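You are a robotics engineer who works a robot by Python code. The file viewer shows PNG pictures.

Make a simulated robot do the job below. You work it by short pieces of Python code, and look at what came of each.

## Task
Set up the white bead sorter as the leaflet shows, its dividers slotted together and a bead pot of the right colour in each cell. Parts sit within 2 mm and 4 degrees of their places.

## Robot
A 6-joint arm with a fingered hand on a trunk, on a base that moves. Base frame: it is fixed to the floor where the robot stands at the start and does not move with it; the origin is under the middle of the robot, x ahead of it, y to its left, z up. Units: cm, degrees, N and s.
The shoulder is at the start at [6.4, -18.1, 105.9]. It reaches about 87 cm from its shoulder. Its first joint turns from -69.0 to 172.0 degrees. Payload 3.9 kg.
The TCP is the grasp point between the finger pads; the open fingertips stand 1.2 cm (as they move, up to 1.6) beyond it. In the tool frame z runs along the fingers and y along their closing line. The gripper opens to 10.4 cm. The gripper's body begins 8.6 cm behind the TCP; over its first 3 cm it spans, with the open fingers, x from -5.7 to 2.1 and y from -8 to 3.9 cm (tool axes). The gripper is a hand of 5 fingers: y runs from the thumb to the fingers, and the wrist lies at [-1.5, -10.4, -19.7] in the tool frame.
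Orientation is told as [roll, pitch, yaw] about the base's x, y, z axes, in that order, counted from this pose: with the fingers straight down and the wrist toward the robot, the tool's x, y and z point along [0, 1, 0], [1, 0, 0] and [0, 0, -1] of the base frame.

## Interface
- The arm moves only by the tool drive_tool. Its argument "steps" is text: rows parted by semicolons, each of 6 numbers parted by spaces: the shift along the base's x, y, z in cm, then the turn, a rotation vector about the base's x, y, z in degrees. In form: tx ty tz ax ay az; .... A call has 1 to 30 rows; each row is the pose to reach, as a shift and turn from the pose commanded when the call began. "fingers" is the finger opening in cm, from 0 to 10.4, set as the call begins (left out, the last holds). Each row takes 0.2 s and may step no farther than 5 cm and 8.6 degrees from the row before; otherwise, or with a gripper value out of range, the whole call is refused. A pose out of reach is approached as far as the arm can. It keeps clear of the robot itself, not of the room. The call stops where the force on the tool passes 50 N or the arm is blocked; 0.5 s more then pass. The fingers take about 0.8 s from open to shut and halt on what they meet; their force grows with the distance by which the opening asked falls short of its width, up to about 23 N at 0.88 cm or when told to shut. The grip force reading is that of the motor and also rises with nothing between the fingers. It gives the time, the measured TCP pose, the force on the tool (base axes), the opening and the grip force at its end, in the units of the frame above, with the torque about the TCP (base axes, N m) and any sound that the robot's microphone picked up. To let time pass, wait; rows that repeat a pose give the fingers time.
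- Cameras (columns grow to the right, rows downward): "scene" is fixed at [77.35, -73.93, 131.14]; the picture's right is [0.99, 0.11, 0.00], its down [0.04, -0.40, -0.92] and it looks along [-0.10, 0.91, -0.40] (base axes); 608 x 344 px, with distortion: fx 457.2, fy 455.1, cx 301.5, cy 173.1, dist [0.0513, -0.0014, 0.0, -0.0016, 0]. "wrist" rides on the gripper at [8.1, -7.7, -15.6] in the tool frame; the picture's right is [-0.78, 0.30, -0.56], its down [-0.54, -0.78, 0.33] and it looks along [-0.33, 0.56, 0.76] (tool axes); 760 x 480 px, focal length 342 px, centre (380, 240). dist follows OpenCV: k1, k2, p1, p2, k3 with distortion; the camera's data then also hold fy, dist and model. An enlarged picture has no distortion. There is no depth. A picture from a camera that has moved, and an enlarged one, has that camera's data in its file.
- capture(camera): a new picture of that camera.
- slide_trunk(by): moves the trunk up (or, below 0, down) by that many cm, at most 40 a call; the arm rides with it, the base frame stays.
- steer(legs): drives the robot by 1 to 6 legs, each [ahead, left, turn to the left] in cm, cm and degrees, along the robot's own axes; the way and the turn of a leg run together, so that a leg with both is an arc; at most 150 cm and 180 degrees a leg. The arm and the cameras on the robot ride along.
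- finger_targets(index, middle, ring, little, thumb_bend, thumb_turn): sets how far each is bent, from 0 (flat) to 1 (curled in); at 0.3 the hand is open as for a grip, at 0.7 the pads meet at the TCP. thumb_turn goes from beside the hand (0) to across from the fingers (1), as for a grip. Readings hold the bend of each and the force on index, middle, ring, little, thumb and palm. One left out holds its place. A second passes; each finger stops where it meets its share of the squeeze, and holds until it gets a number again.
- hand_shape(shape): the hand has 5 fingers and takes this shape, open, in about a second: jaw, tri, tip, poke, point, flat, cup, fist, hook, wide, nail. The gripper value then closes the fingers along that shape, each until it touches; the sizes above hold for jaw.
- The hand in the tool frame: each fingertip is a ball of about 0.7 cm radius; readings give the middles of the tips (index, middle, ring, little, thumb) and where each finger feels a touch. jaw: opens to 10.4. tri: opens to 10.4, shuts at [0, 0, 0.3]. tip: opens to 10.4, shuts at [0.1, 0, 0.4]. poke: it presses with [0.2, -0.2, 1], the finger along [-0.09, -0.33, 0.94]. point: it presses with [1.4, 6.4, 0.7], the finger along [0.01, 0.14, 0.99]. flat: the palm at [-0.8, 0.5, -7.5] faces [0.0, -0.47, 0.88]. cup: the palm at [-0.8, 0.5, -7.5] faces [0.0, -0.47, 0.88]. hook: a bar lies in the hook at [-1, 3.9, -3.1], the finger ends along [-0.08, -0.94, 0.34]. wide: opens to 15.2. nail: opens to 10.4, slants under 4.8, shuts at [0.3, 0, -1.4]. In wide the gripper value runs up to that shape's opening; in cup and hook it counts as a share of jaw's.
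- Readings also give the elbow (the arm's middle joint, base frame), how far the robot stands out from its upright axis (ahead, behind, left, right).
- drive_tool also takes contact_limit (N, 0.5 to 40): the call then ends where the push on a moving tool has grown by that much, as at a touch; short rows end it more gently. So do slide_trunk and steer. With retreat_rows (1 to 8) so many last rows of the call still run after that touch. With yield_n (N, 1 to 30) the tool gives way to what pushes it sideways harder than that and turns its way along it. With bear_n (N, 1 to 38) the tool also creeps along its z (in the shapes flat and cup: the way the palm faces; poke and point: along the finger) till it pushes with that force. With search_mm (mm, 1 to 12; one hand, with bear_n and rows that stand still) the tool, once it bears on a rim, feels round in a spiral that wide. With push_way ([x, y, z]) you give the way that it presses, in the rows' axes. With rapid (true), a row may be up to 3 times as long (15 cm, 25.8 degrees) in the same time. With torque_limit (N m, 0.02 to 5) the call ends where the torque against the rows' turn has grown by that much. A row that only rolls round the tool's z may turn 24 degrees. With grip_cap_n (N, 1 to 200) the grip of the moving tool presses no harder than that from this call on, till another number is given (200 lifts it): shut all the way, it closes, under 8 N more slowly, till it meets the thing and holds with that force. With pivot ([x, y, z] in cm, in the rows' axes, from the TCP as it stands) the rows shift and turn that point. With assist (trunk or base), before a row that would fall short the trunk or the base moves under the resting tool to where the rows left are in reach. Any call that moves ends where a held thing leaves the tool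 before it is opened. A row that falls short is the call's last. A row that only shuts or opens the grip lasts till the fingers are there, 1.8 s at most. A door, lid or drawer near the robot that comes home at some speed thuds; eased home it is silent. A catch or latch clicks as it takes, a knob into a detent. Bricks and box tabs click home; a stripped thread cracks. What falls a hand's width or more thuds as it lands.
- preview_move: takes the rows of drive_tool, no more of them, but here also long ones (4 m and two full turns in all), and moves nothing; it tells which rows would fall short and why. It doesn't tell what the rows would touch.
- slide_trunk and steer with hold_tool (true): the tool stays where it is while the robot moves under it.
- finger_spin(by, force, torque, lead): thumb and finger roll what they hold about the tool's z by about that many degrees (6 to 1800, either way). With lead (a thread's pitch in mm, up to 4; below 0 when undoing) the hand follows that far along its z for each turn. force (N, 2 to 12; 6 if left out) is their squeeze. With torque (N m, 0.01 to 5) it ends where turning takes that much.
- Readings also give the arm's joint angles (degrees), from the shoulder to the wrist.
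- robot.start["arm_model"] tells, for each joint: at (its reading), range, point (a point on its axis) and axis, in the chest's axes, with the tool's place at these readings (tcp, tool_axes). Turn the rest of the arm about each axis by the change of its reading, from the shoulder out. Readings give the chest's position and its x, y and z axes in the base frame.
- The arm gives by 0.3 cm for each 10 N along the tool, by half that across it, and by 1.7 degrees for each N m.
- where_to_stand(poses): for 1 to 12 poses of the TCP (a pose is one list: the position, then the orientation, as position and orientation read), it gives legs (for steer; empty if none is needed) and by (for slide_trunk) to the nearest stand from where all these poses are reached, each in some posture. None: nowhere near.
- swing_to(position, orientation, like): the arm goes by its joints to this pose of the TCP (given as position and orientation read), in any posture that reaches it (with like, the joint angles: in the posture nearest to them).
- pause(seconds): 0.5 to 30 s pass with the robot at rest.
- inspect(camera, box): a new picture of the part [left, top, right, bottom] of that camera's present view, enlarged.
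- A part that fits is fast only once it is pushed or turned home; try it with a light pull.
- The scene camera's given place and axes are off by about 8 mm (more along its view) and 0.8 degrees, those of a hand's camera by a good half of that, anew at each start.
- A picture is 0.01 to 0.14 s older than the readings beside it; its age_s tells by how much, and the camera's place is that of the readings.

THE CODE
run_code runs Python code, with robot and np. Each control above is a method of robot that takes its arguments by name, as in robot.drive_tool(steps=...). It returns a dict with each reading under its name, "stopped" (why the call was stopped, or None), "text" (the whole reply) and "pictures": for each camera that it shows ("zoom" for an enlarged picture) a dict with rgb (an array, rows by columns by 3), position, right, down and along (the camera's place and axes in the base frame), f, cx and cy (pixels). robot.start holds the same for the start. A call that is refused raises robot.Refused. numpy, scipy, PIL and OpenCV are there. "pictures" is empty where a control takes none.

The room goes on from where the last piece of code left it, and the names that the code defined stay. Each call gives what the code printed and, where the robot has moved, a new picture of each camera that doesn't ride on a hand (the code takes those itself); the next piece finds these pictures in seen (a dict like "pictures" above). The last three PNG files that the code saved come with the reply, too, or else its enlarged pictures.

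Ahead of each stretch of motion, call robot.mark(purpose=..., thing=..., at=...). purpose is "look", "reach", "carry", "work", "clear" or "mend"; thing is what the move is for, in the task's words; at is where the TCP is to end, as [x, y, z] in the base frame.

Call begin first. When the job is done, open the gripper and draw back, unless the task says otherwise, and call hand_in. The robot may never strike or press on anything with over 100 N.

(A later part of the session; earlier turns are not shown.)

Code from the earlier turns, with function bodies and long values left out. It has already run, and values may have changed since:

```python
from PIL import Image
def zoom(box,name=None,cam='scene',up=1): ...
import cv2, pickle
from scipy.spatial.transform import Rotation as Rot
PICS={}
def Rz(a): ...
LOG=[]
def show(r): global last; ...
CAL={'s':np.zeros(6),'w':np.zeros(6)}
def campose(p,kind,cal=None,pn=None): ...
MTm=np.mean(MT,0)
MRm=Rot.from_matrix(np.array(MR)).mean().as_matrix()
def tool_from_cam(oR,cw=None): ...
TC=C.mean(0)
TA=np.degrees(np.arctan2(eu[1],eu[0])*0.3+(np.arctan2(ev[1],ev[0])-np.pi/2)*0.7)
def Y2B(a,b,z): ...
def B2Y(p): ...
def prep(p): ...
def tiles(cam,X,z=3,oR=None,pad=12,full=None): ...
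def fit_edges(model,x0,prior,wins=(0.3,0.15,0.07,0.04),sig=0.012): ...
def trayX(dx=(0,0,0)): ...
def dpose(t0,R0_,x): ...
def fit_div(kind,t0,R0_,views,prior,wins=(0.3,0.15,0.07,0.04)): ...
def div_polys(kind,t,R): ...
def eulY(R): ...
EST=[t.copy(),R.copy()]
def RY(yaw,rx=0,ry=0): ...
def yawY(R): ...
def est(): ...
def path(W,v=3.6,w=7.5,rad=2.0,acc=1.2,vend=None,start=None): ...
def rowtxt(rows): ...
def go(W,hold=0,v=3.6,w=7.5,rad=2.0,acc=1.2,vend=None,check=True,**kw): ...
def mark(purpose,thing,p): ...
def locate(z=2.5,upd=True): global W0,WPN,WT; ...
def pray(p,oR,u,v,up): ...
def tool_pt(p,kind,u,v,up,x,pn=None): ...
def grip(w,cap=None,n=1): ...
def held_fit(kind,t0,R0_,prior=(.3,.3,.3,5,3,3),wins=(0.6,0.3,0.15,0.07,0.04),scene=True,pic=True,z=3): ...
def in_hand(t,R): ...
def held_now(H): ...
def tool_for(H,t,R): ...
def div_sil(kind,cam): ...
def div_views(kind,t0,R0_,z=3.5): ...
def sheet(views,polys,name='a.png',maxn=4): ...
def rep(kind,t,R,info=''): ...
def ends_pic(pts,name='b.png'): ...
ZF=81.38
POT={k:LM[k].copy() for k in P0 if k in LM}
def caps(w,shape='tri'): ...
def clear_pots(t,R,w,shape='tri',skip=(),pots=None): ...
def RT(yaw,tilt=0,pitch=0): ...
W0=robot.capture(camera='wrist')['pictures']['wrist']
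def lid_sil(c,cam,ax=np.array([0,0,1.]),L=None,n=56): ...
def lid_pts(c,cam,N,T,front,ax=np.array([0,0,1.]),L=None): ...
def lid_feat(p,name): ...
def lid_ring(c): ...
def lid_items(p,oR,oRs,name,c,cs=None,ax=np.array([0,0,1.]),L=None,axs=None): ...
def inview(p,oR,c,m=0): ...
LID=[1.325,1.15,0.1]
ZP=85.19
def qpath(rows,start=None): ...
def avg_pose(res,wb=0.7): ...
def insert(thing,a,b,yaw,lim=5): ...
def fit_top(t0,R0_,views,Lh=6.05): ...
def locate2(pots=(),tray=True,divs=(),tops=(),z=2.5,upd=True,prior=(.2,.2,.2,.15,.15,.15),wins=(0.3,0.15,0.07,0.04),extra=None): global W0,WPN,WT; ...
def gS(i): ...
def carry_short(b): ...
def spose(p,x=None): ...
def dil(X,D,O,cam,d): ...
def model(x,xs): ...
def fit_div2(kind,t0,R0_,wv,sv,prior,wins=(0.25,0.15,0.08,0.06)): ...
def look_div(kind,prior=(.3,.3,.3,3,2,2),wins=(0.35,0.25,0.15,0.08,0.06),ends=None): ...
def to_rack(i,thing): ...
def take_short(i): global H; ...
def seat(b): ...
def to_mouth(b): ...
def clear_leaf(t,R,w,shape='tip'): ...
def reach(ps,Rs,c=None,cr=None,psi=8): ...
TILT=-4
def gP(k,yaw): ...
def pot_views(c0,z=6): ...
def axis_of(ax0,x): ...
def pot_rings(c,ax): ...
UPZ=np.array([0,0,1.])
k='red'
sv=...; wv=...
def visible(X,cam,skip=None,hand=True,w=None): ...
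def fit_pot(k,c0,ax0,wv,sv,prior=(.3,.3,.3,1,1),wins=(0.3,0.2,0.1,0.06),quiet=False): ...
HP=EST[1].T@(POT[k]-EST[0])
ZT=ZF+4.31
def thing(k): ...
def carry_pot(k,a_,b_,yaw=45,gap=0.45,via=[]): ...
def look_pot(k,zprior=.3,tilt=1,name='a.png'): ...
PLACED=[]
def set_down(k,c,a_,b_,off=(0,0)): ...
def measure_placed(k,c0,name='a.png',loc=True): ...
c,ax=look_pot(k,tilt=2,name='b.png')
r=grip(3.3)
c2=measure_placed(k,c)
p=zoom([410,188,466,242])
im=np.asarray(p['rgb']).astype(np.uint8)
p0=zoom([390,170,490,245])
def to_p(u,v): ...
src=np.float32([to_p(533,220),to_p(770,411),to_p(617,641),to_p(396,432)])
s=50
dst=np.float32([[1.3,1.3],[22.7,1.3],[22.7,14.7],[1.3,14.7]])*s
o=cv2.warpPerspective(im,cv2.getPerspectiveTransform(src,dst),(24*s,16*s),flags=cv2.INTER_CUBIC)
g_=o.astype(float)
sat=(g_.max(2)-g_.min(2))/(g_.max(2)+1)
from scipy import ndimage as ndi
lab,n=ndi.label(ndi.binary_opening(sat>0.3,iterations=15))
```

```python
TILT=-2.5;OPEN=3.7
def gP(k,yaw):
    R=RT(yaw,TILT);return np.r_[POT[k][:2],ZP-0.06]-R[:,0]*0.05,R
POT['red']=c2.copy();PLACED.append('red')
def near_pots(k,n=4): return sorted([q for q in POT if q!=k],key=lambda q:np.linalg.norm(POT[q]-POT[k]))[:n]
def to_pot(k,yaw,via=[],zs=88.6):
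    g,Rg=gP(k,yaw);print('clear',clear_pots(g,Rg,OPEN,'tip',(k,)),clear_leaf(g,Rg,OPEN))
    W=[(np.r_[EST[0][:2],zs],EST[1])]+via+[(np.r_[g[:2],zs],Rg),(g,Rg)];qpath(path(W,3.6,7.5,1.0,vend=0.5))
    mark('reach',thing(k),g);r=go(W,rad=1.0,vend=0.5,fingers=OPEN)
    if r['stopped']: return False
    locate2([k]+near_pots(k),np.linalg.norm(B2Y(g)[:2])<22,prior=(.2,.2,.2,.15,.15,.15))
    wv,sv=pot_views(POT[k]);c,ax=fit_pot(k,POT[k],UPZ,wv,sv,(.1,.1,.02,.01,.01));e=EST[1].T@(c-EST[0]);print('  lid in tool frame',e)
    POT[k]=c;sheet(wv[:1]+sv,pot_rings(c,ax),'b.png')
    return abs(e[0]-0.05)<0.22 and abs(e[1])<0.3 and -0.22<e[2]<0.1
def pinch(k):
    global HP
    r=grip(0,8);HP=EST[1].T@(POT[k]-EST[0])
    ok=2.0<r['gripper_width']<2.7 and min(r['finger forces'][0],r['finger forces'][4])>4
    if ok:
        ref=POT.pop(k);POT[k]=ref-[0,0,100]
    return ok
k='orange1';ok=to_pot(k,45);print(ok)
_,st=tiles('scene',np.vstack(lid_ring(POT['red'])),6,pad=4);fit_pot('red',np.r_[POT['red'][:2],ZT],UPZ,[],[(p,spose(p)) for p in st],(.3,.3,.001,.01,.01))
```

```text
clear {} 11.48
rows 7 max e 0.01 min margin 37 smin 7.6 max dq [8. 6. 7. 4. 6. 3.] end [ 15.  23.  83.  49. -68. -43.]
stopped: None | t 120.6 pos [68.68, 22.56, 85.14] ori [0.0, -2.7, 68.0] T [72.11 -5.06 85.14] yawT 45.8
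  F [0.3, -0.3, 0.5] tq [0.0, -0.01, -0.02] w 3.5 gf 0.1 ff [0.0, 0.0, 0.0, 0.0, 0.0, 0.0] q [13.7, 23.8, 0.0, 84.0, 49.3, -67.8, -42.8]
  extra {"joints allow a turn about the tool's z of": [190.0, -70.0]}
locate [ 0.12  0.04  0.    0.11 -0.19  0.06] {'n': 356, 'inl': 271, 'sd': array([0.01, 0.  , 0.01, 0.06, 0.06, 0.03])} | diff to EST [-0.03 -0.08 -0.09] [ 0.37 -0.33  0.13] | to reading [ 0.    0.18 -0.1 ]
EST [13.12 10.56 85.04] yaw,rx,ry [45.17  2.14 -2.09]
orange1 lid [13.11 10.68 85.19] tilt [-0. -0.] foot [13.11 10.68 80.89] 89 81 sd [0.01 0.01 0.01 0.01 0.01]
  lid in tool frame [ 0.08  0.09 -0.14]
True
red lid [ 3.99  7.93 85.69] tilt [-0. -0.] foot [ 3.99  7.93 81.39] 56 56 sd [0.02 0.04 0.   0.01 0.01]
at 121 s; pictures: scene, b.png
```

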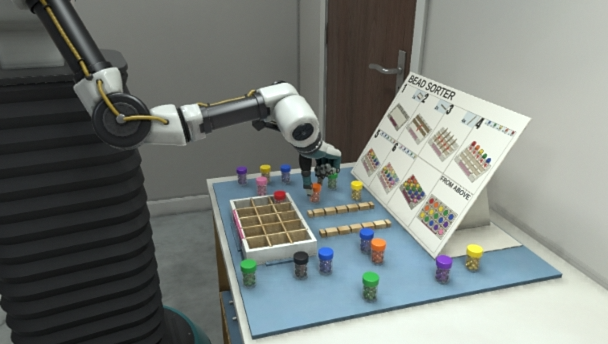

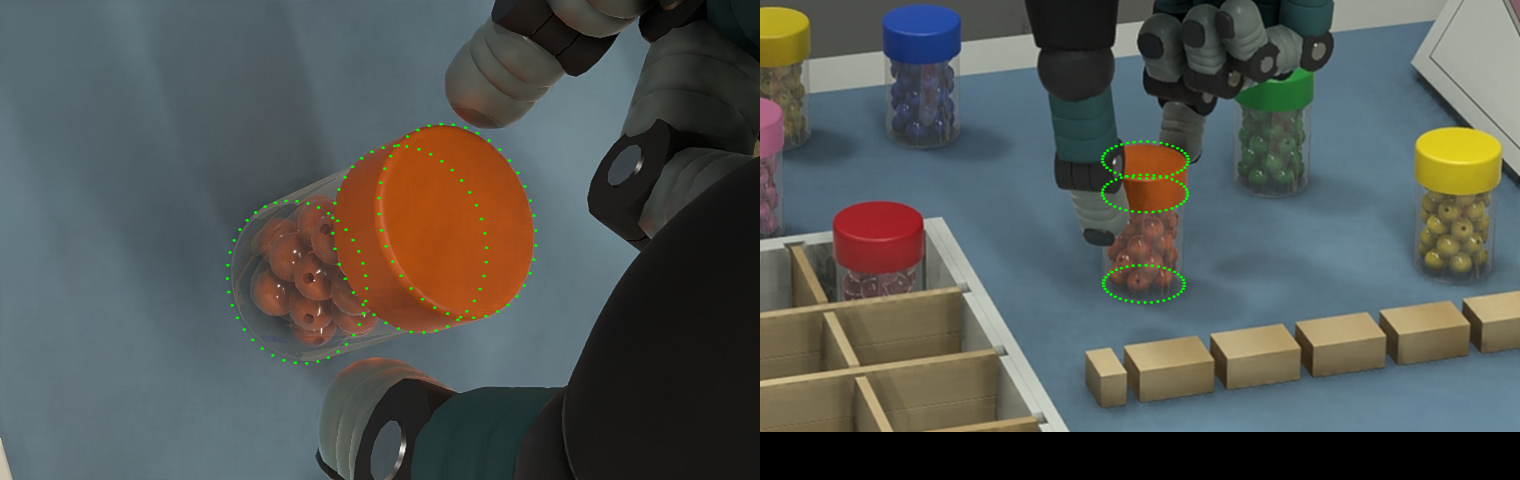

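```python
POT['red']=Y2B(3.99,7.98,ZT)
def loc_tray():
    global W0,WT,WPN
    TX=trayX();W0,WT=tiles('wrist',TX[0],2.5);m=visible(TX[0],campose(W0,'w')[0]);TX=[x[m] for x in TX]
    WPN,info=fit_edges(lambda x,xs:[(p,campose(p,'w',pn=x),dil(*TX,campose(p,'w',pn=x)[0],x[6]),TX[1],TX[2],'lum',0.02) for p in WT],np.zeros(7),(.25,.25,.15,.12,.12,.12,.01))
    WPN=WPN[:6];t,R=tool_from_cam(campose(W0,'w',pn=WPN))
    print('locate',WPN,info['n'],info['inl'],info['sd'][:6],'| diff to EST',(t-EST[0])@Rz(TA));EST[:]=[t,R]
def look_pot(k,zprior=.3,tilt=.01,name='a.png'):
    loc_tray()
    c0=EST[0]+EST[1]@HP;wv,sv=pot_views(c0);c,ax=fit_pot(k,c0,UPZ,wv,sv,(.3,.3,zprior,tilt,tilt));print('  in hand',EST[1].T@(c-EST[0]),'was',HP)
    sheet(wv[:1]+sv,pot_rings(c,ax),name);return c,ax
def recheck(keys):
    oR=campose(W0,'w',pn=WPN)
    for q in keys:
        if inview(W0,oR,POT[q],-25) and visible(np.vstack(lid_ring(POT[q])),oR[0],q).mean()>0.5:
            wv,sv=pot_views(POT[q]);POT[q]=fit_pot(q,np.r_[POT[q][:2],ZT],UPZ,wv,sv,(.2,.2,.03,.01,.01))[0]
def release(k,c):
    mark('clear',thing(k),EST[0]+[0,0,3]);r=grip(OPEN);loc_tray()
    POT[k]=measure_placed(k,c,'c.png',False);PLACED.append(k)
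if pinch(k):
    r=carry_pot(k,4,4);c,ax=look_pot(k);recheck(['red'])
```

```text
stopped: None | t 122.2 pos [68.68, 22.53, 85.14] ori [0.0, -2.7, 68.0] T [72.1  -5.09 85.14] yawT 45.8
  F [-0.1, -0.9, -0.7] tq [-0.01, 0.0, 0.02] w 2.18 gf 7.7 ff [7.5, 0.1, 0.0, 0.0, 7.5, 0.0] q [13.7, 23.8, 0.0, 84.0, 49.3, -67.8, -42.8]
  extra {'mean force': [0.2, 0.21, 0.15], 'touch': [[0.07, 1.26, 0.4], None, None, None, [0.16, -1.31, 0.3]], "joints allow a turn about the tool's z of": [190.0, -70.0]}
  tips [[0.0, 1.8, 0.44], [-0.81, -0.29, -5.4], [-2.54, -0.7, -6.12], [-3.62, -0.83, -6.71], [-0.03, -1.91, 0.32]]
rows 9 max e 0.01 min margin 37 smin 6.6 max dq [8. 8. 6. 5. 8. 4.] end [ -7.  43. 100.  65. -57. -37.]
stopped: None | t 125.0 pos [62.9, 12.93, 86.04] ori [0.0, -2.1, 68.0] T [ 63.12 -11.79  86.04] yawT 45.8
  F [-0.3, 0.0, -0.8] tq [-0.06, 0.03, -0.01] w 2.18 gf 8.0 ff [7.3, 0.0, 0.1, 0.0, 7.4, 0.0] q [-7.8, 43.3, 0.0, 100.8, 64.4, -56.8, -36.1]
  extra {'touch': [[0.16, 1.31, 0.34], None, None, None, [-0.02, -1.26, 0.3]], "joints allow a turn about the tool's z of": [170.0, -80.0]}
Traceback (most recent call last):
  File "code71", line 5, in loc_tray
    WPN,info=fit_edges(lambda x,xs:[(p,campose(p,'w',pn=x),dil(*TX,campose(p,'w',pn=x)[0],x[6]),TX[1],TX[2],'lum',0.02) for p in WT],np.zeros(7),(.25,.25,.15,.12,.12,.12,.01))
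             ~~~~~~~~~^^^^^^^^^^^^^^^^^^^^^^^^^^^^^^^^^^^^^^^^^^^^^^^^^^^^^^^^^^^^^^^^^^^^^^^^^^^^^^^^^^^^^^^^^^^^^^^^^^^^^^^^^^^^^^^^^^^^^^^^^^^^^^^^^^^^^^^^^^^^^^^^^^^^^^^^^
  File "code33", line 52, in fit_edges
    xs=x.copy();M=[measure(p,oR,X,D,O,ft,win,th) for p,oR,X,D,O,ft,th in model(x,xs)]
                                                                         ~~~~~^^^^^^
  File "code71", line 5, in <lambda>
    WPN,info=fit_edges(lambda x,xs:[(p,campose(p,'w',pn=x),dil(*TX,campose(p,'w',pn=x)[0],x[6]),TX[1],TX[2],'lum',0.02) for p in WT],np.zeros(7),(.25,.25,.15,.12,.12,.12,.01))
                                       ~~~~~~~^^^^^^^^^^^^
  File "code26", line 28, in campose
    piv=o+R@np.array([0,3.5,18.8]);Q=Rot.from_rotvec(np.radians(pn[3:])).as_matrix();o=piv+Q@(o-piv)+pn[:3];R=Q@R
                                     ~~~~~~~~~~~~~~~^^^^^^^^^^^^^^^^^^^^
ValueError: Expected `rot_vec` to have shape (3,) or (N, 3), got (4,)
at 125 s; pictures: scene, 699_zoom.png, 700_zoom.png
```

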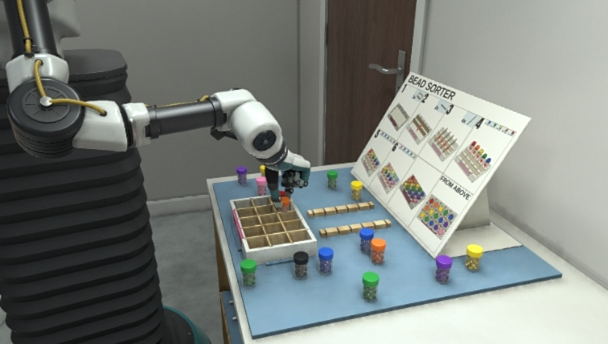

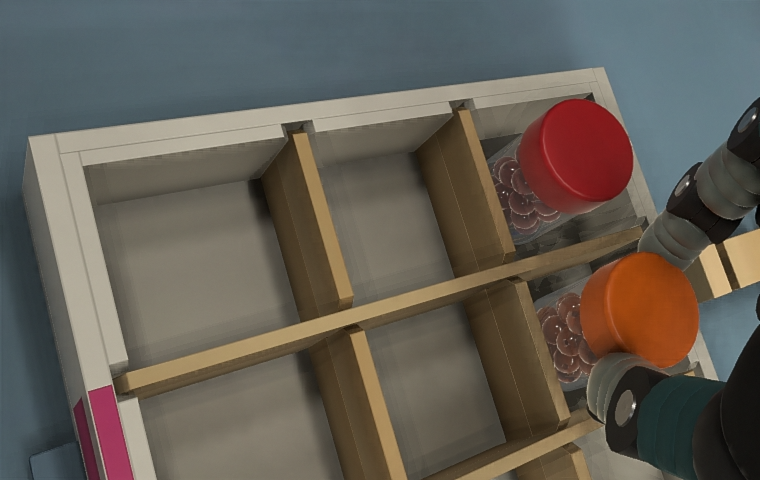

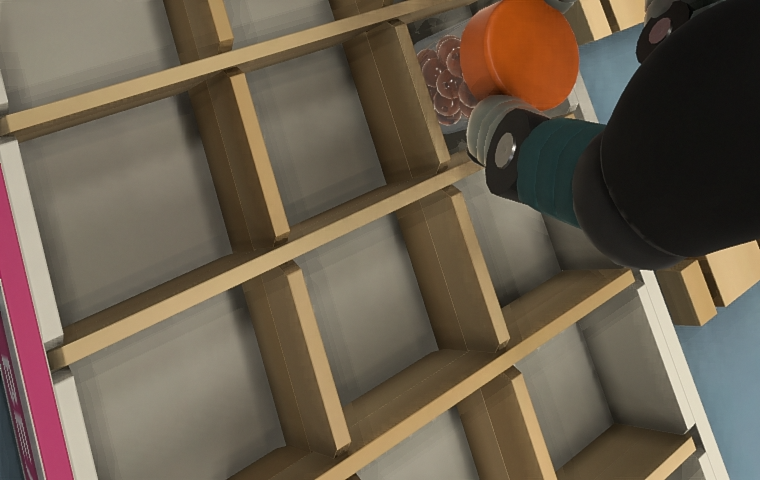

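```python
def loc_tray():
    global W0,WT,WPN
    TX=trayX();W0,WT=tiles('wrist',TX[0],2.5);m=visible(TX[0],campose(W0,'w')[0]);TX=[x[m] for x in TX]
    def model(x,xs):
        oR=campose(W0,'w',pn=x[:6]);X=dil(*TX,oR[0],x[6]);return [(p,oR,X,TX[1],TX[2],'lum',0.02) for p in WT]
    WPN,info=fit_edges(model,np.zeros(7),(.25,.25,.15,.12,.12,.12,.01))
    WPN=WPN[:6];t,R=tool_from_cam(campose(W0,'w',pn=WPN))
    print('locate',WPN,info['n'],info['inl'],info['sd'][:6],'| diff to EST',(t-EST[0])@Rz(TA));EST[:]=[t,R]
c,ax=look_pot(k);recheck(['red'])
```

```text
locate [-0.02  0.21 -0.12 -0.03  0.03  0.01] 124 121 [0.01 0.01 0.01 0.06 0.1  0.04] | diff to EST [0.03 0.03 0.04]
orange1 lid [ 3.93  3.99 86.17] tilt [-0.  0.] foot [ 3.93  3.99 81.87] 69 51 sd [0.02 0.01 0.03 0.01 0.01]
  in hand [ 0.12 -0.01 -0.14] was [ 0.08  0.09 -0.14]
red lid [ 4.08  8.09 85.69] tilt [-0. -0.] foot [ 4.08  8.09 81.39] 67 55 sd [0.02 0.02 0.03 0.01 0.01]
at 125 s; pictures: a.png
```

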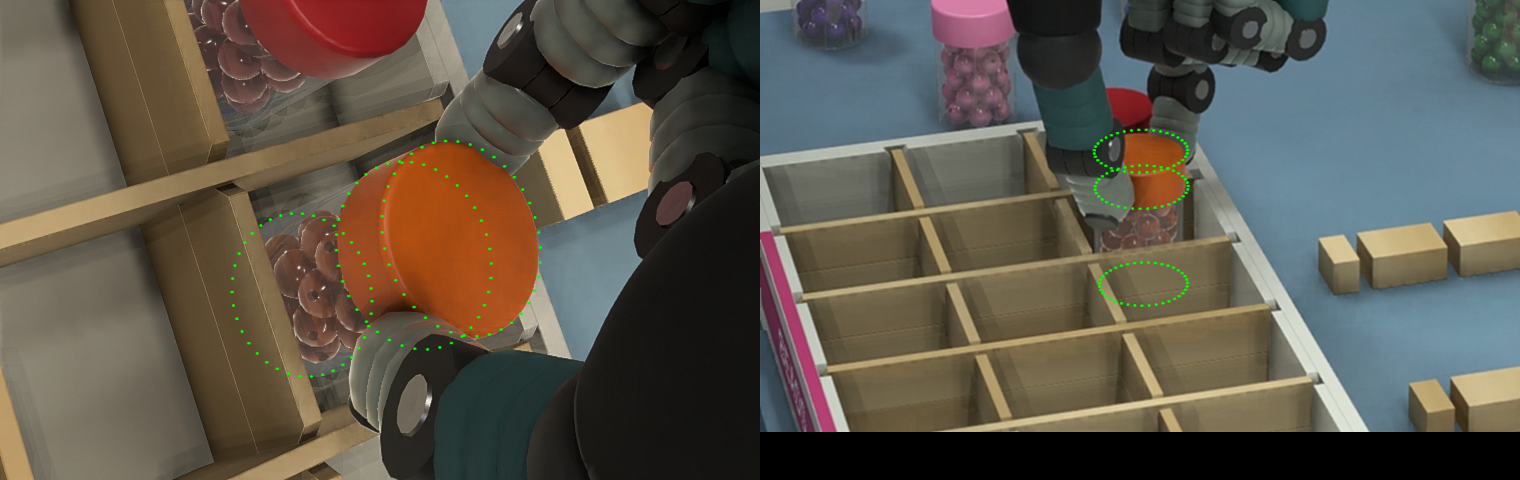

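```python
def check_tray(pics=None):
    TX=trayX()
    if pics is None:
        _,pics=tiles('scene',TX[0],5.5,pad=4);m=visible(TX[0],spose(pics[0])[0])
    else: m=np.ones(len(TX[0]),bool)
    def model(x,xs):
        X,D,O=[q[m] for q in trayX(x[:3])];return [(p,spose(p),dil(X,D,O,spose(p)[0],x[3]),D,O,'lum',0.015) for p in pics]
    x,info=fit_edges(model,np.zeros(4),(.3,.3,1,.03),(0.25,0.15,0.1,0.07),sig=0.02)
    print('tray shift (a,b)',(np.r_[x[:2],0]@Rz(TA))[:2].round(3).tolist(),'turn %.2f dil %.3f'%(x[2],x[3]),info);return x
check_tray([PICS['s_tray']]);x=check_tray()
```

```text
tray shift (a,b) [-0.0, -0.0] turn -0.00 dil 0.010 {'n': 259, 'inl': 259, 'sd': array([0.  , 0.01, 0.03, 0.  ])}
tray shift (a,b) [-0.091, -0.098] turn 0.07 dil 0.010 {'n': 514, 'inl': 506, 'sd': array([0.  , 0.01, 0.02, 0.  ])}
at 125 s; pictures: 712_zoom.png, 713_zoom.png, 714_zoom.png
```

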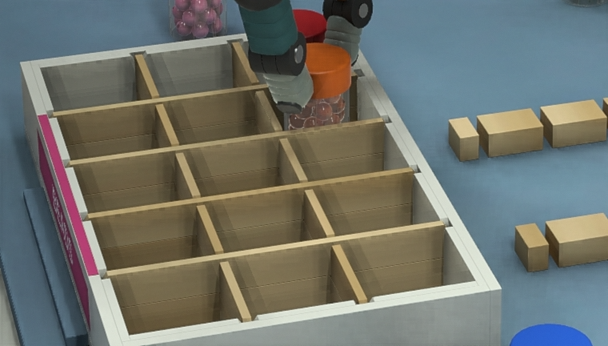

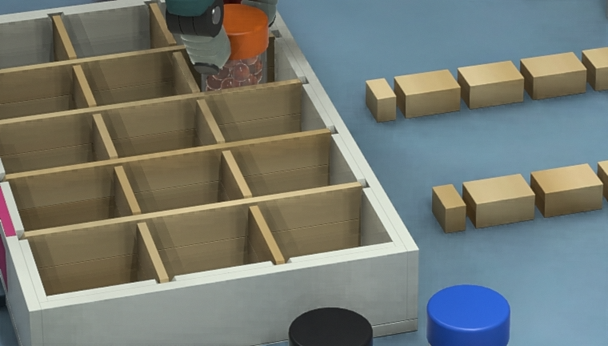

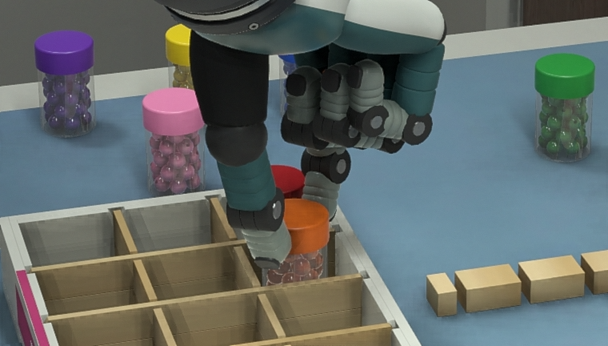

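```python
def upd_tray(x):
    global TC,TA
    TC=TC+np.r_[x[:2],0];TA=TA+x[2]
upd_tray(x);POT['red']=Y2B(4.08,8.07,ZT)
c,ax=look_pot(k);recheck(['red'])
r=set_down(k,c,4,4)
if not r['stopped']: release(k,Y2B(4,4,ZT))
```

```text
locate [-0.07  0.08 -0.12 -0.04  0.02  0.07] 121 119 [0.01 0.01 0.01 0.06 0.1  0.04] | diff to EST [-0.1  -0.09  0.  ]
orange1 lid [ 3.94  3.99 86.16] tilt [-0. -0.] foot [ 3.94  3.99 81.86] 71 61 sd [0.02 0.01 0.02 0.01 0.01]
  in hand [ 0.12 -0.01 -0.13] was [ 0.08  0.09 -0.14]
red lid [ 4.09  8.09 85.67] tilt [-0. -0.] foot [ 4.09  8.09 81.37] 67 66 sd [0.01 0.01 0.02 0.01 0.01]
stopped: None | t 125.9 pos [62.81, 12.86, 85.64] ori [0.1, -2.1, 68.0] T [ 63.01 -11.83  85.64] yawT 45.8
  F [-0.9, 0.7, 1.5] tq [0.01, 0.0, 0.01] w 2.14 gf 8.9 ff [7.5, 0.0, 0.0, 0.1, 7.8, 0.1] q [-7.2, 42.4, 0.0, 99.7, 64.2, -57.0, -37.1]
  extra {'touch': [[0.11, 1.29, 0.44], None, None, None, [-0.05, -1.3, 0.31]], "joints allow a turn about the tool's z of": [170.0, -80.0]}
stopped: None | t 127.5 pos [62.81, 12.83, 85.62] ori [0.0, -2.1, 68.0] T [ 63.   -11.85  85.62] yawT 45.8
  F [0.4, 0.8, 0.3] tq [0.0, 0.0, -0.01] w 3.63 gf 0.0 ff [0.0, 0.1, 0.0, 0.0, 0.0, 0.0] q [-7.2, 42.4, 0.0, 99.7, 64.1, -57.0, -37.1]
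  extra {'mean force': [-0.17, -0.15, 0.23], "joints allow a turn about the tool's z of": [170.0, -80.0]}
  tips [[-0.02, 2.56, 0.44], [-0.87, -0.34, -4.84], [-2.48, -0.68, -5.6], [-3.65, -0.91, -6.2], [-0.05, -2.52, 0.26]]
locate [-0.03  0.01 -0.02 -0.04  0.03  0.03] 145 145 [0.01 0.01 0.01 0.06 0.1  0.04] | diff to EST [ 0.05 -0.01 -0.02]
orange1 lid [ 4.02  3.98 85.7 ] tilt [-0.  0.] foot [ 4.02  3.98 81.4 ] 91 77 sd [0.01 0.01 0.02 0.01 0.01]
at 127 s; pictures: scene, a.png, c.png
```

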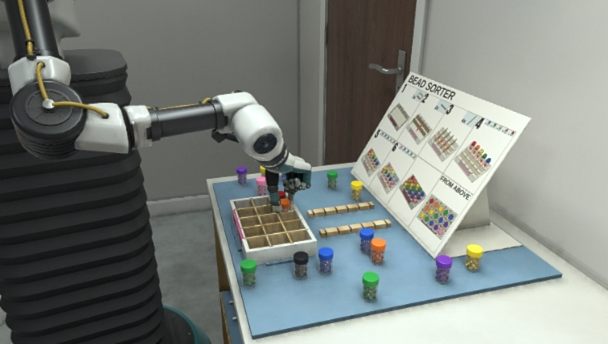

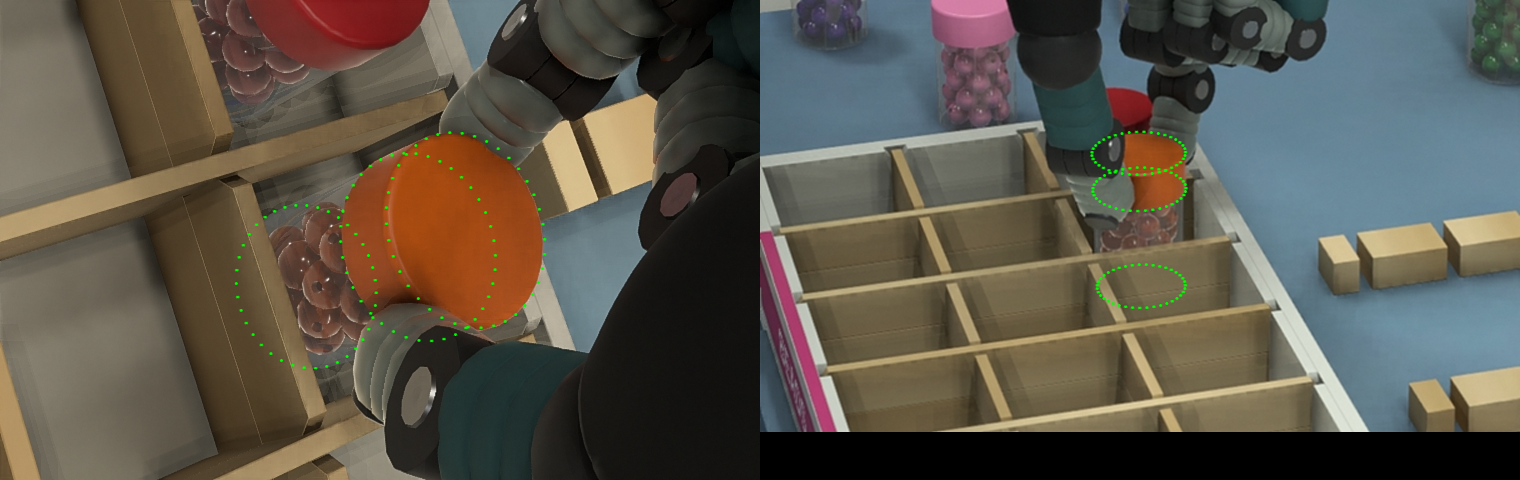

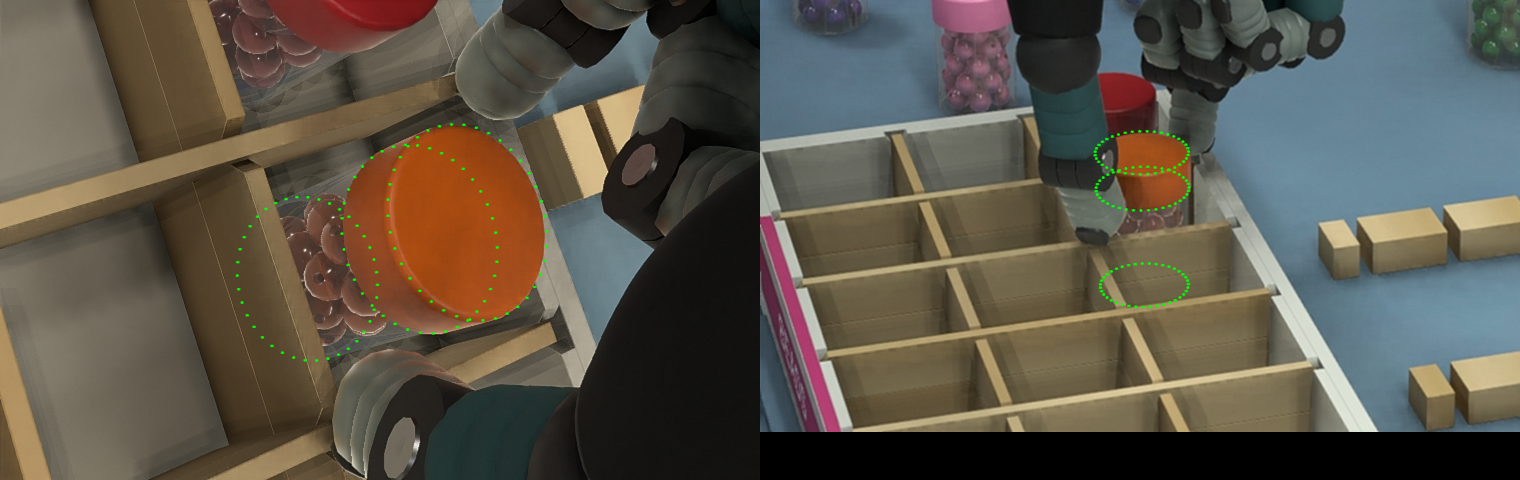

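```python
def show(r):
    global last
    last=r;LOG.append({k:v for k,v in r.items() if k!='pictures'})
    ex={k:v for k,v in r.items() if k not in robot.start and k not in('mean force','touch') and not k.startswith('joints allow')}
    print('  > stop',r['stopped'],'t',r.get('time_s'),'Y',B2Y(r['position']),'F',r['ft_force'],'w',r['gripper_width'],'ff',r['finger forces'],ex or '')
def cycle(k,a_,b_,ypick,yplace=45,via1=[],via2=[],skip_reach=False):
    if not skip_reach and not to_pot(k,ypick,via1): print('CHECK at the pot');return False
    if not pinch(k): print('CHECK pinch');return False
    r=carry_pot(k,a_,b_,yplace,via=via2)
    if r['stopped'] or r['finger forces'][0]<4: print('CHECK carry');return False
    return finish(k,a_,b_)
def finish(k,a_,b_):
    c,ax=look_pot(k);e=B2Y(c)-[a_,b_,ZT+0.45]
    if np.abs(e).max()>0.35 or np.abs(EST[1].T@(c-EST[0])-HP).max()>0.3: print('CHECK hover');return False
    r=set_down(k,c,a_,b_)
    if r['stopped']: print('CHECK set down');return False
    release(k,Y2B(a_,b_,ZT));e=(B2Y(POT[k])-[a_,b_,0])[:2];print('==',k,'error mm',(e*10).round(1),'finger forces',last['finger forces'])
    return np.linalg.norm(e)<0.13
cycle('yellow2',4,0,15)
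```

```text
clear {} 1.93
rows 10 max e 0.02 min margin 22 smin 7.4 max dq [7. 7. 8. 8. 4. 4.] end [ 29.  15.  61.  24. -53. -18.]
  > stop None t 130.6 Y [22.87  8.98 85.31] F [0.7, 0.5, 0.0] w 3.63 ff [0.0, 0.0, 0.1, 0.0, 0.0, 0.1] 
locate [ 0.08  0.07  0.06 -0.01 -0.01 -0.2 ] {'n': 112, 'inl': 107, 'sd': array([0.01, 0.01, 0.01, 0.13, 0.13, 0.07])} | diff to EST [-0.07  0.02  0.06] [ 0.17 -0.06 -0.24] | to reading [ 0.11  0.19 -0.12]
EST [22.97  9.18 85.19] yaw,rx,ry [14.77  0.81 -2.47]
yellow2 lid [23.03  9.2  85.18] tilt [-0. -0.] foot [23.03  9.2  80.88] 108 95 sd [0.01 0.01 0.01 0.01 0.01]
  lid in tool frame [0.01 0.06 0.01]
  > stop None t 131.9 Y [22.9   9.02 85.27] F [0.4, -0.6, 0.9] w 1.93 ff [7.8, 0.1, 0.1, 0.0, 7.8, 0.0] 
  tips [[0.08, 1.6, 0.44], [-0.87, -0.3, -5.2], [-2.5, -0.66, -5.97], [-3.56, -0.89, -6.58], [0.08, -1.93, 0.27]]
CHECK pinch
at 132 s; pictures: scene, b.png
```

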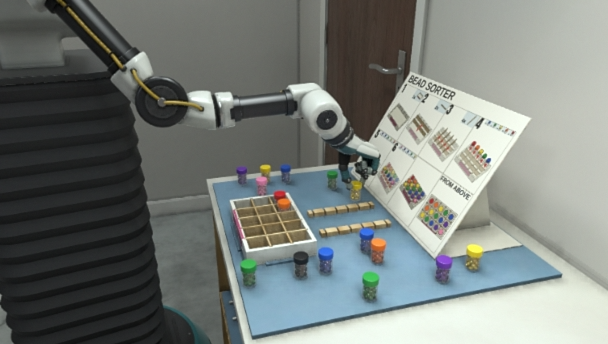

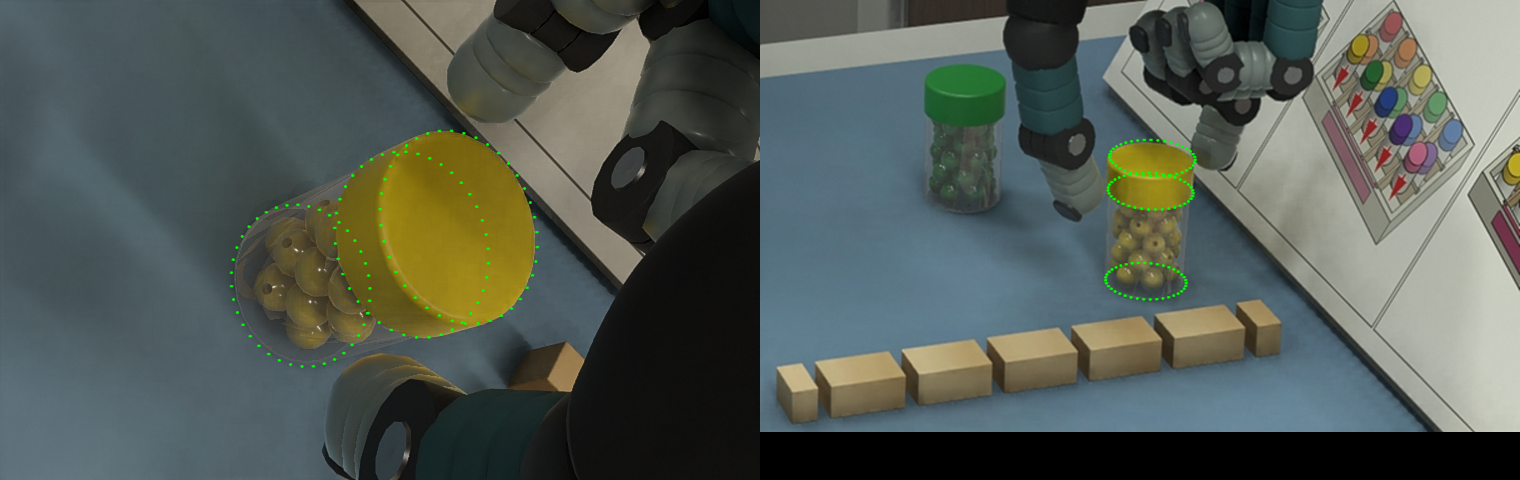

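```python
k='yellow2';print(last.get('touch'))
locate2(['green1'],False,prior=(.1,.1,.1,.15,.15,.15))
wv,sv=pot_views(POT[k]);c,ax=fit_pot(k,POT[k],UPZ,wv,sv,(.3,.3,.3,.01,.01));print(EST[1].T@(c-EST[0]));sheet(wv[:1]+sv,pot_rings(c,ax))
```

```text
[[0.06, 1.21, 0.42], None, None, None, [0.03, -1.43, 0.34]]
locate [ 0.1   0.09  0.04  0.01 -0.   -0.04] {'n': 56, 'inl': 56, 'sd': array([0.02, 0.02, 0.04, 0.15, 0.15, 0.15])} | diff to EST [ 0.07  0.05 -0.06] [0.04 0.03 0.15] | to reading [ 0.14  0.21 -0.14]
EST [23.04  9.23 85.13] yaw,rx,ry [14.92  0.85 -2.44]
yellow2 lid [22.9   9.25 85.16] tilt [-0. -0.] foot [22.9   9.25 80.86] 71 55 sd [0.02 0.01 0.02 0.01 0.01]
[ 0.05 -0.13 -0.04]
at 132 s; pictures: a.png
```

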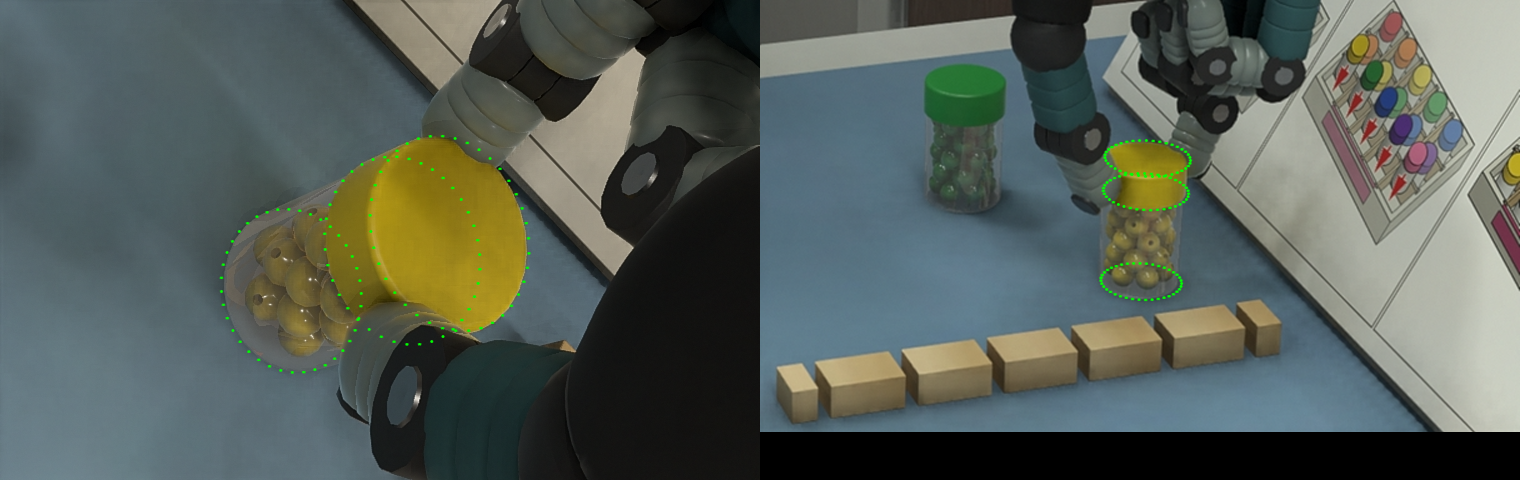

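```python
HP=EST[1].T@(c-EST[0]);POT[k]=POT[k]-[0,0,100]
def gP(k,yaw):
    R=RT(yaw,TILT);return np.r_[POT[k][:2],ZP-0.09]-R[:,0]*0.05,R
def pinch(k):
    global HP
    r=grip(0,8)
    if not(1.75<r['gripper_width']<2.7 and min(r['finger forces'][0],r['finger forces'][4])>4): return False
    global W0,WPN
    W0=robot.capture(camera='wrist')['pictures']['wrist']
    # the hand has not moved: keep the camera where the last fit put it
    Rm=MRm@Rot.from_rotvec(np.radians(CAL['w'][3:6])).as_matrix();oR=(EST[0]+EST[1]@(MTm+MRm@CAL['w'][:3]),EST[1]@Rm)
    _,wt=tiles('wrist',np.vstack(lid_ring(POT[k])),4.2,full=W0,pad=8)
    c,ax=fit_pot(k,POT[k],UPZ,[(p,oR) for p in wt[:1]],[],(.2,.2,.03,.01,.01),quiet=True)
    HP=EST[1].T@(c-EST[0]);print('  held at',HP);POT[k]=POT[k]-[0,0,100];return True
r=carry_pot(k,4,0);finish(k,4,0)
```

```text
rows 12 max e 0.01 min margin 24 smin 6.0 max dq [ 7.  8.  7. 10.  6.  6.] end [ -8.  49.  95.  74. -54. -42.]
  > stop None t 135.6 Y [ 4.01 -0.09 86.11] F [-0.5, -0.6, -1.1] w 1.87 ff [7.6, 0.0, 0.0, 0.0, 7.5, 0.0] 
locate [-0.03  0.    0.04 -0.    0.02  0.08] 150 149 [0.01 0.01 0.01 0.05 0.08 0.04] | diff to EST [-0.06 -0.04 -0.03]
yellow2 lid [ 3.91 -0.04 86.1 ] tilt [0. 0.] foot [ 3.91 -0.04 81.8 ] 61 52 sd [0.02 0.01 0.03 0.01 0.01]
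  in hand [ 0.07 -0.15 -0.02] was [ 0.05 -0.13 -0.04]
  > stop None t 136.5 Y [ 4.23 -0.01 85.82] F [-0.2, -0.4, 1.3] w 1.88 ff [7.8, 0.1, 0.0, 0.0, 7.8, 0.0] 
  > stop None t 137.9 Y [ 4.23 -0.01 85.79] F [0.0, -0.1, 0.5] w 3.53 ff [0.0, 0.0, 0.1, 0.0, 0.0, 0.0] 
  tips [[-0.01, 2.57, 0.57], [-0.87, -0.42, -4.8], [-2.48, -0.66, -5.87], [-3.56, -0.84, -6.4], [-0.02, -2.74, 0.29]]
locate [-0.01 -0.01 -0.03 -0.03  0.04 -0.01] 169 167 [0.01 0.01 0.01 0.05 0.08 0.04] | diff to EST [ 0.04 -0.    0.  ]
yellow2 lid [ 4.05 -0.01 85.69] tilt [-0. -0.] foot [ 4.05 -0.01 81.39] 85 72 sd [0.01 0.01 0.02 0.01 0.01]
== yellow2 error mm [ 0.5 -0.1] finger forces [0.0, 0.0, 0.1, 0.0, 0.0, 0.0]
at 138 s; pictures: scene, a.png, c.png
```

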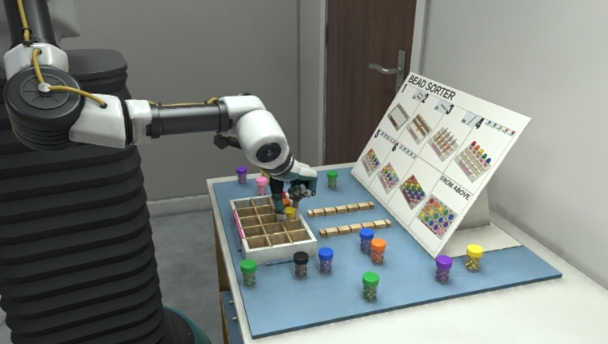

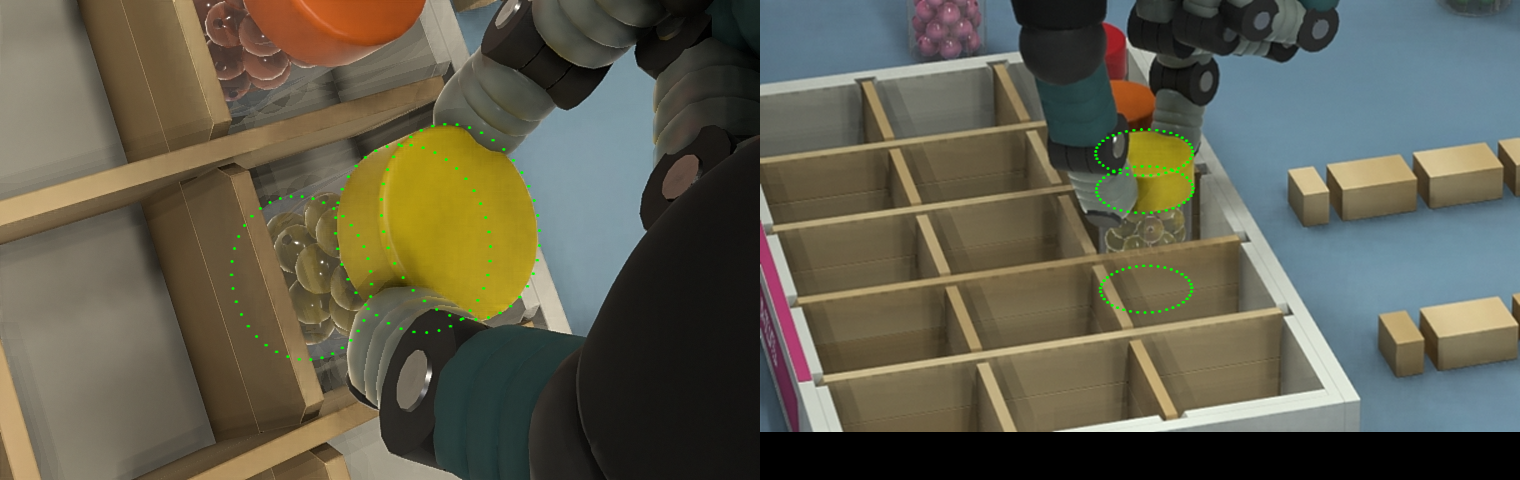

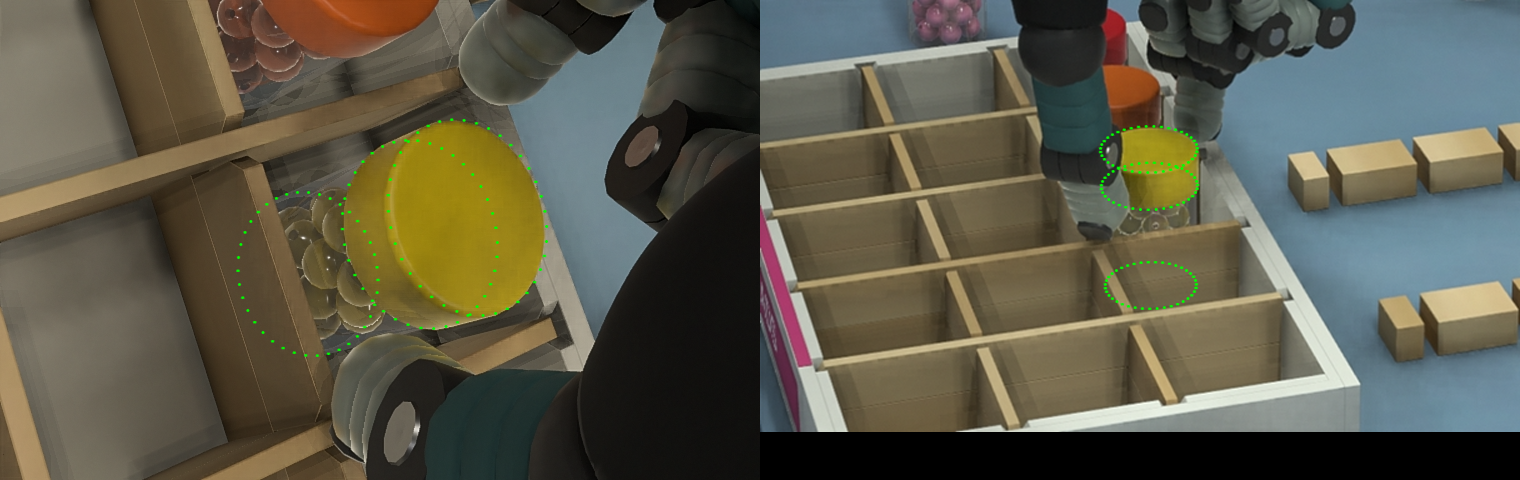

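```python
OFF=[-0.03,0]
def set_down(k,c,a_,b_):
    d=Y2B(a_+OFF[0],b_+OFF[1],ZT-0.05)-c;mark('carry',thing(k),EST[0]+d)
    return go([(EST[0]+d*[1,1,0.4],EST[1]),(EST[0]+d,EST[1])],v=0.3,acc=0.25,rad=0.1,contact_limit=4)
cycle('green1',4,-4,38)
```

```text
clear {} 5.53
rows 11 max e 0.02 min margin 28 smin 6.9 max dq [6. 8. 5. 8. 6. 4.] end [ 26.  12.  69.  34. -64. -39.]
  > stop None t 141.1 Y [19.5  16.44 85.14] F [-0.6, -0.1, -0.3] w 3.48 ff [0.1, 0.0, 0.1, 0.0, 0.0, 0.0] 
locate [ 0.    0.13  0.02 -0.01 -0.17 -0.05] {'n': 112, 'inl': 109, 'sd': array([0.01, 0.01, 0.01, 0.15, 0.12, 0.05])} | diff to EST [0.01 0.04 0.06] [-0.44 -0.25 -0.1 ] | to reading [0.16 0.23 0.02]
EST [19.66 16.67 85.16] yaw,rx,ry [37.93  1.09 -2.22]
green1 lid [19.63 16.65 85.18] tilt [-0.  0.] foot [19.63 16.65 80.88] 90 78 sd [0.01 0.01 0.01 0.01 0.01]
  lid in tool frame [ 0.01 -0.03 -0.02]
  > stop None t 142.5 Y [19.47 16.4  85.13] F [-0.4, -0.1, 0.4] w 2.16 ff [8.1, 0.1, 0.0, 0.0, 8.1, 0.0] 
  tips [[0.07, 1.58, 0.43], [-0.84, -0.45, -5.11], [-2.53, -0.74, -5.98], [-3.58, -0.76, -6.56], [0.08, -2.1, 0.3]]
  held at [ 0.02 -0.14 -0.03]
rows 13 max e 0.01 min margin 29 smin 5.4 max dq [ 6.  8.  6. 10.  7.  5.] end [ -7.  53.  89.  82. -53. -49.]
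  > stop None t 146.2 Y [ 3.91 -4.13 86.11] F [0.6, 0.1, -0.8] w 2.11 ff [7.0, 0.0, 0.0, 0.0, 7.0, 0.0] 
locate [ 0.12  0.12 -0.09  0.   -0.05  0.04] 296 296 [0.01 0.01 0.01 0.05 0.04 0.02] | diff to EST [-0.04 -0.05  0.01]
green1 lid [ 3.91 -4.04 86.25] tilt [-0. -0.] foot [ 3.91 -4.04 81.95] 68 64 sd [0.02 0.01 0.02 0.01 0.01]
  in hand [ 0.06 -0.17 -0.13] was [ 0.02 -0.14 -0.03]
  > stop None t 147.1 Y [ 3.92 -4.11 85.64] F [-0.9, -0.1, 0.7] w 2.11 ff [7.4, 0.0, 0.0, 0.1, 7.3, 0.0] 
  > stop None t 148.5 Y [ 3.91 -4.11 85.6 ] F [-0.1, -0.5, 0.2] w 3.63 ff [0.1, 0.0, 0.1, 0.0, 0.1, 0.0] 
  tips [[-0.07, 2.6, 0.4], [-0.98, -0.43, -4.87], [-2.49, -0.58, -5.82], [-3.75, -0.78, -6.28], [-0.02, -2.69, 0.32]]
locate [ 0.09  0.06  0.03 -0.03 -0.06  0.12] 324 317 [0.01 0.01 0.01 0.04 0.04 0.02] | diff to EST [-0.05  0.01 -0.01]
green1 lid [ 3.93 -3.99 85.68] tilt [-0. -0.] foot [ 3.93 -3.99 81.38] 88 85 sd [0.01 0.01 0.02 0.01 0.01]
== green1 error mm [-0.7  0.1] finger forces [0.1, 0.0, 0.1, 0.0, 0.1, 0.0]
at 148 s; pictures: scene, b.png, a.png, c.png
```

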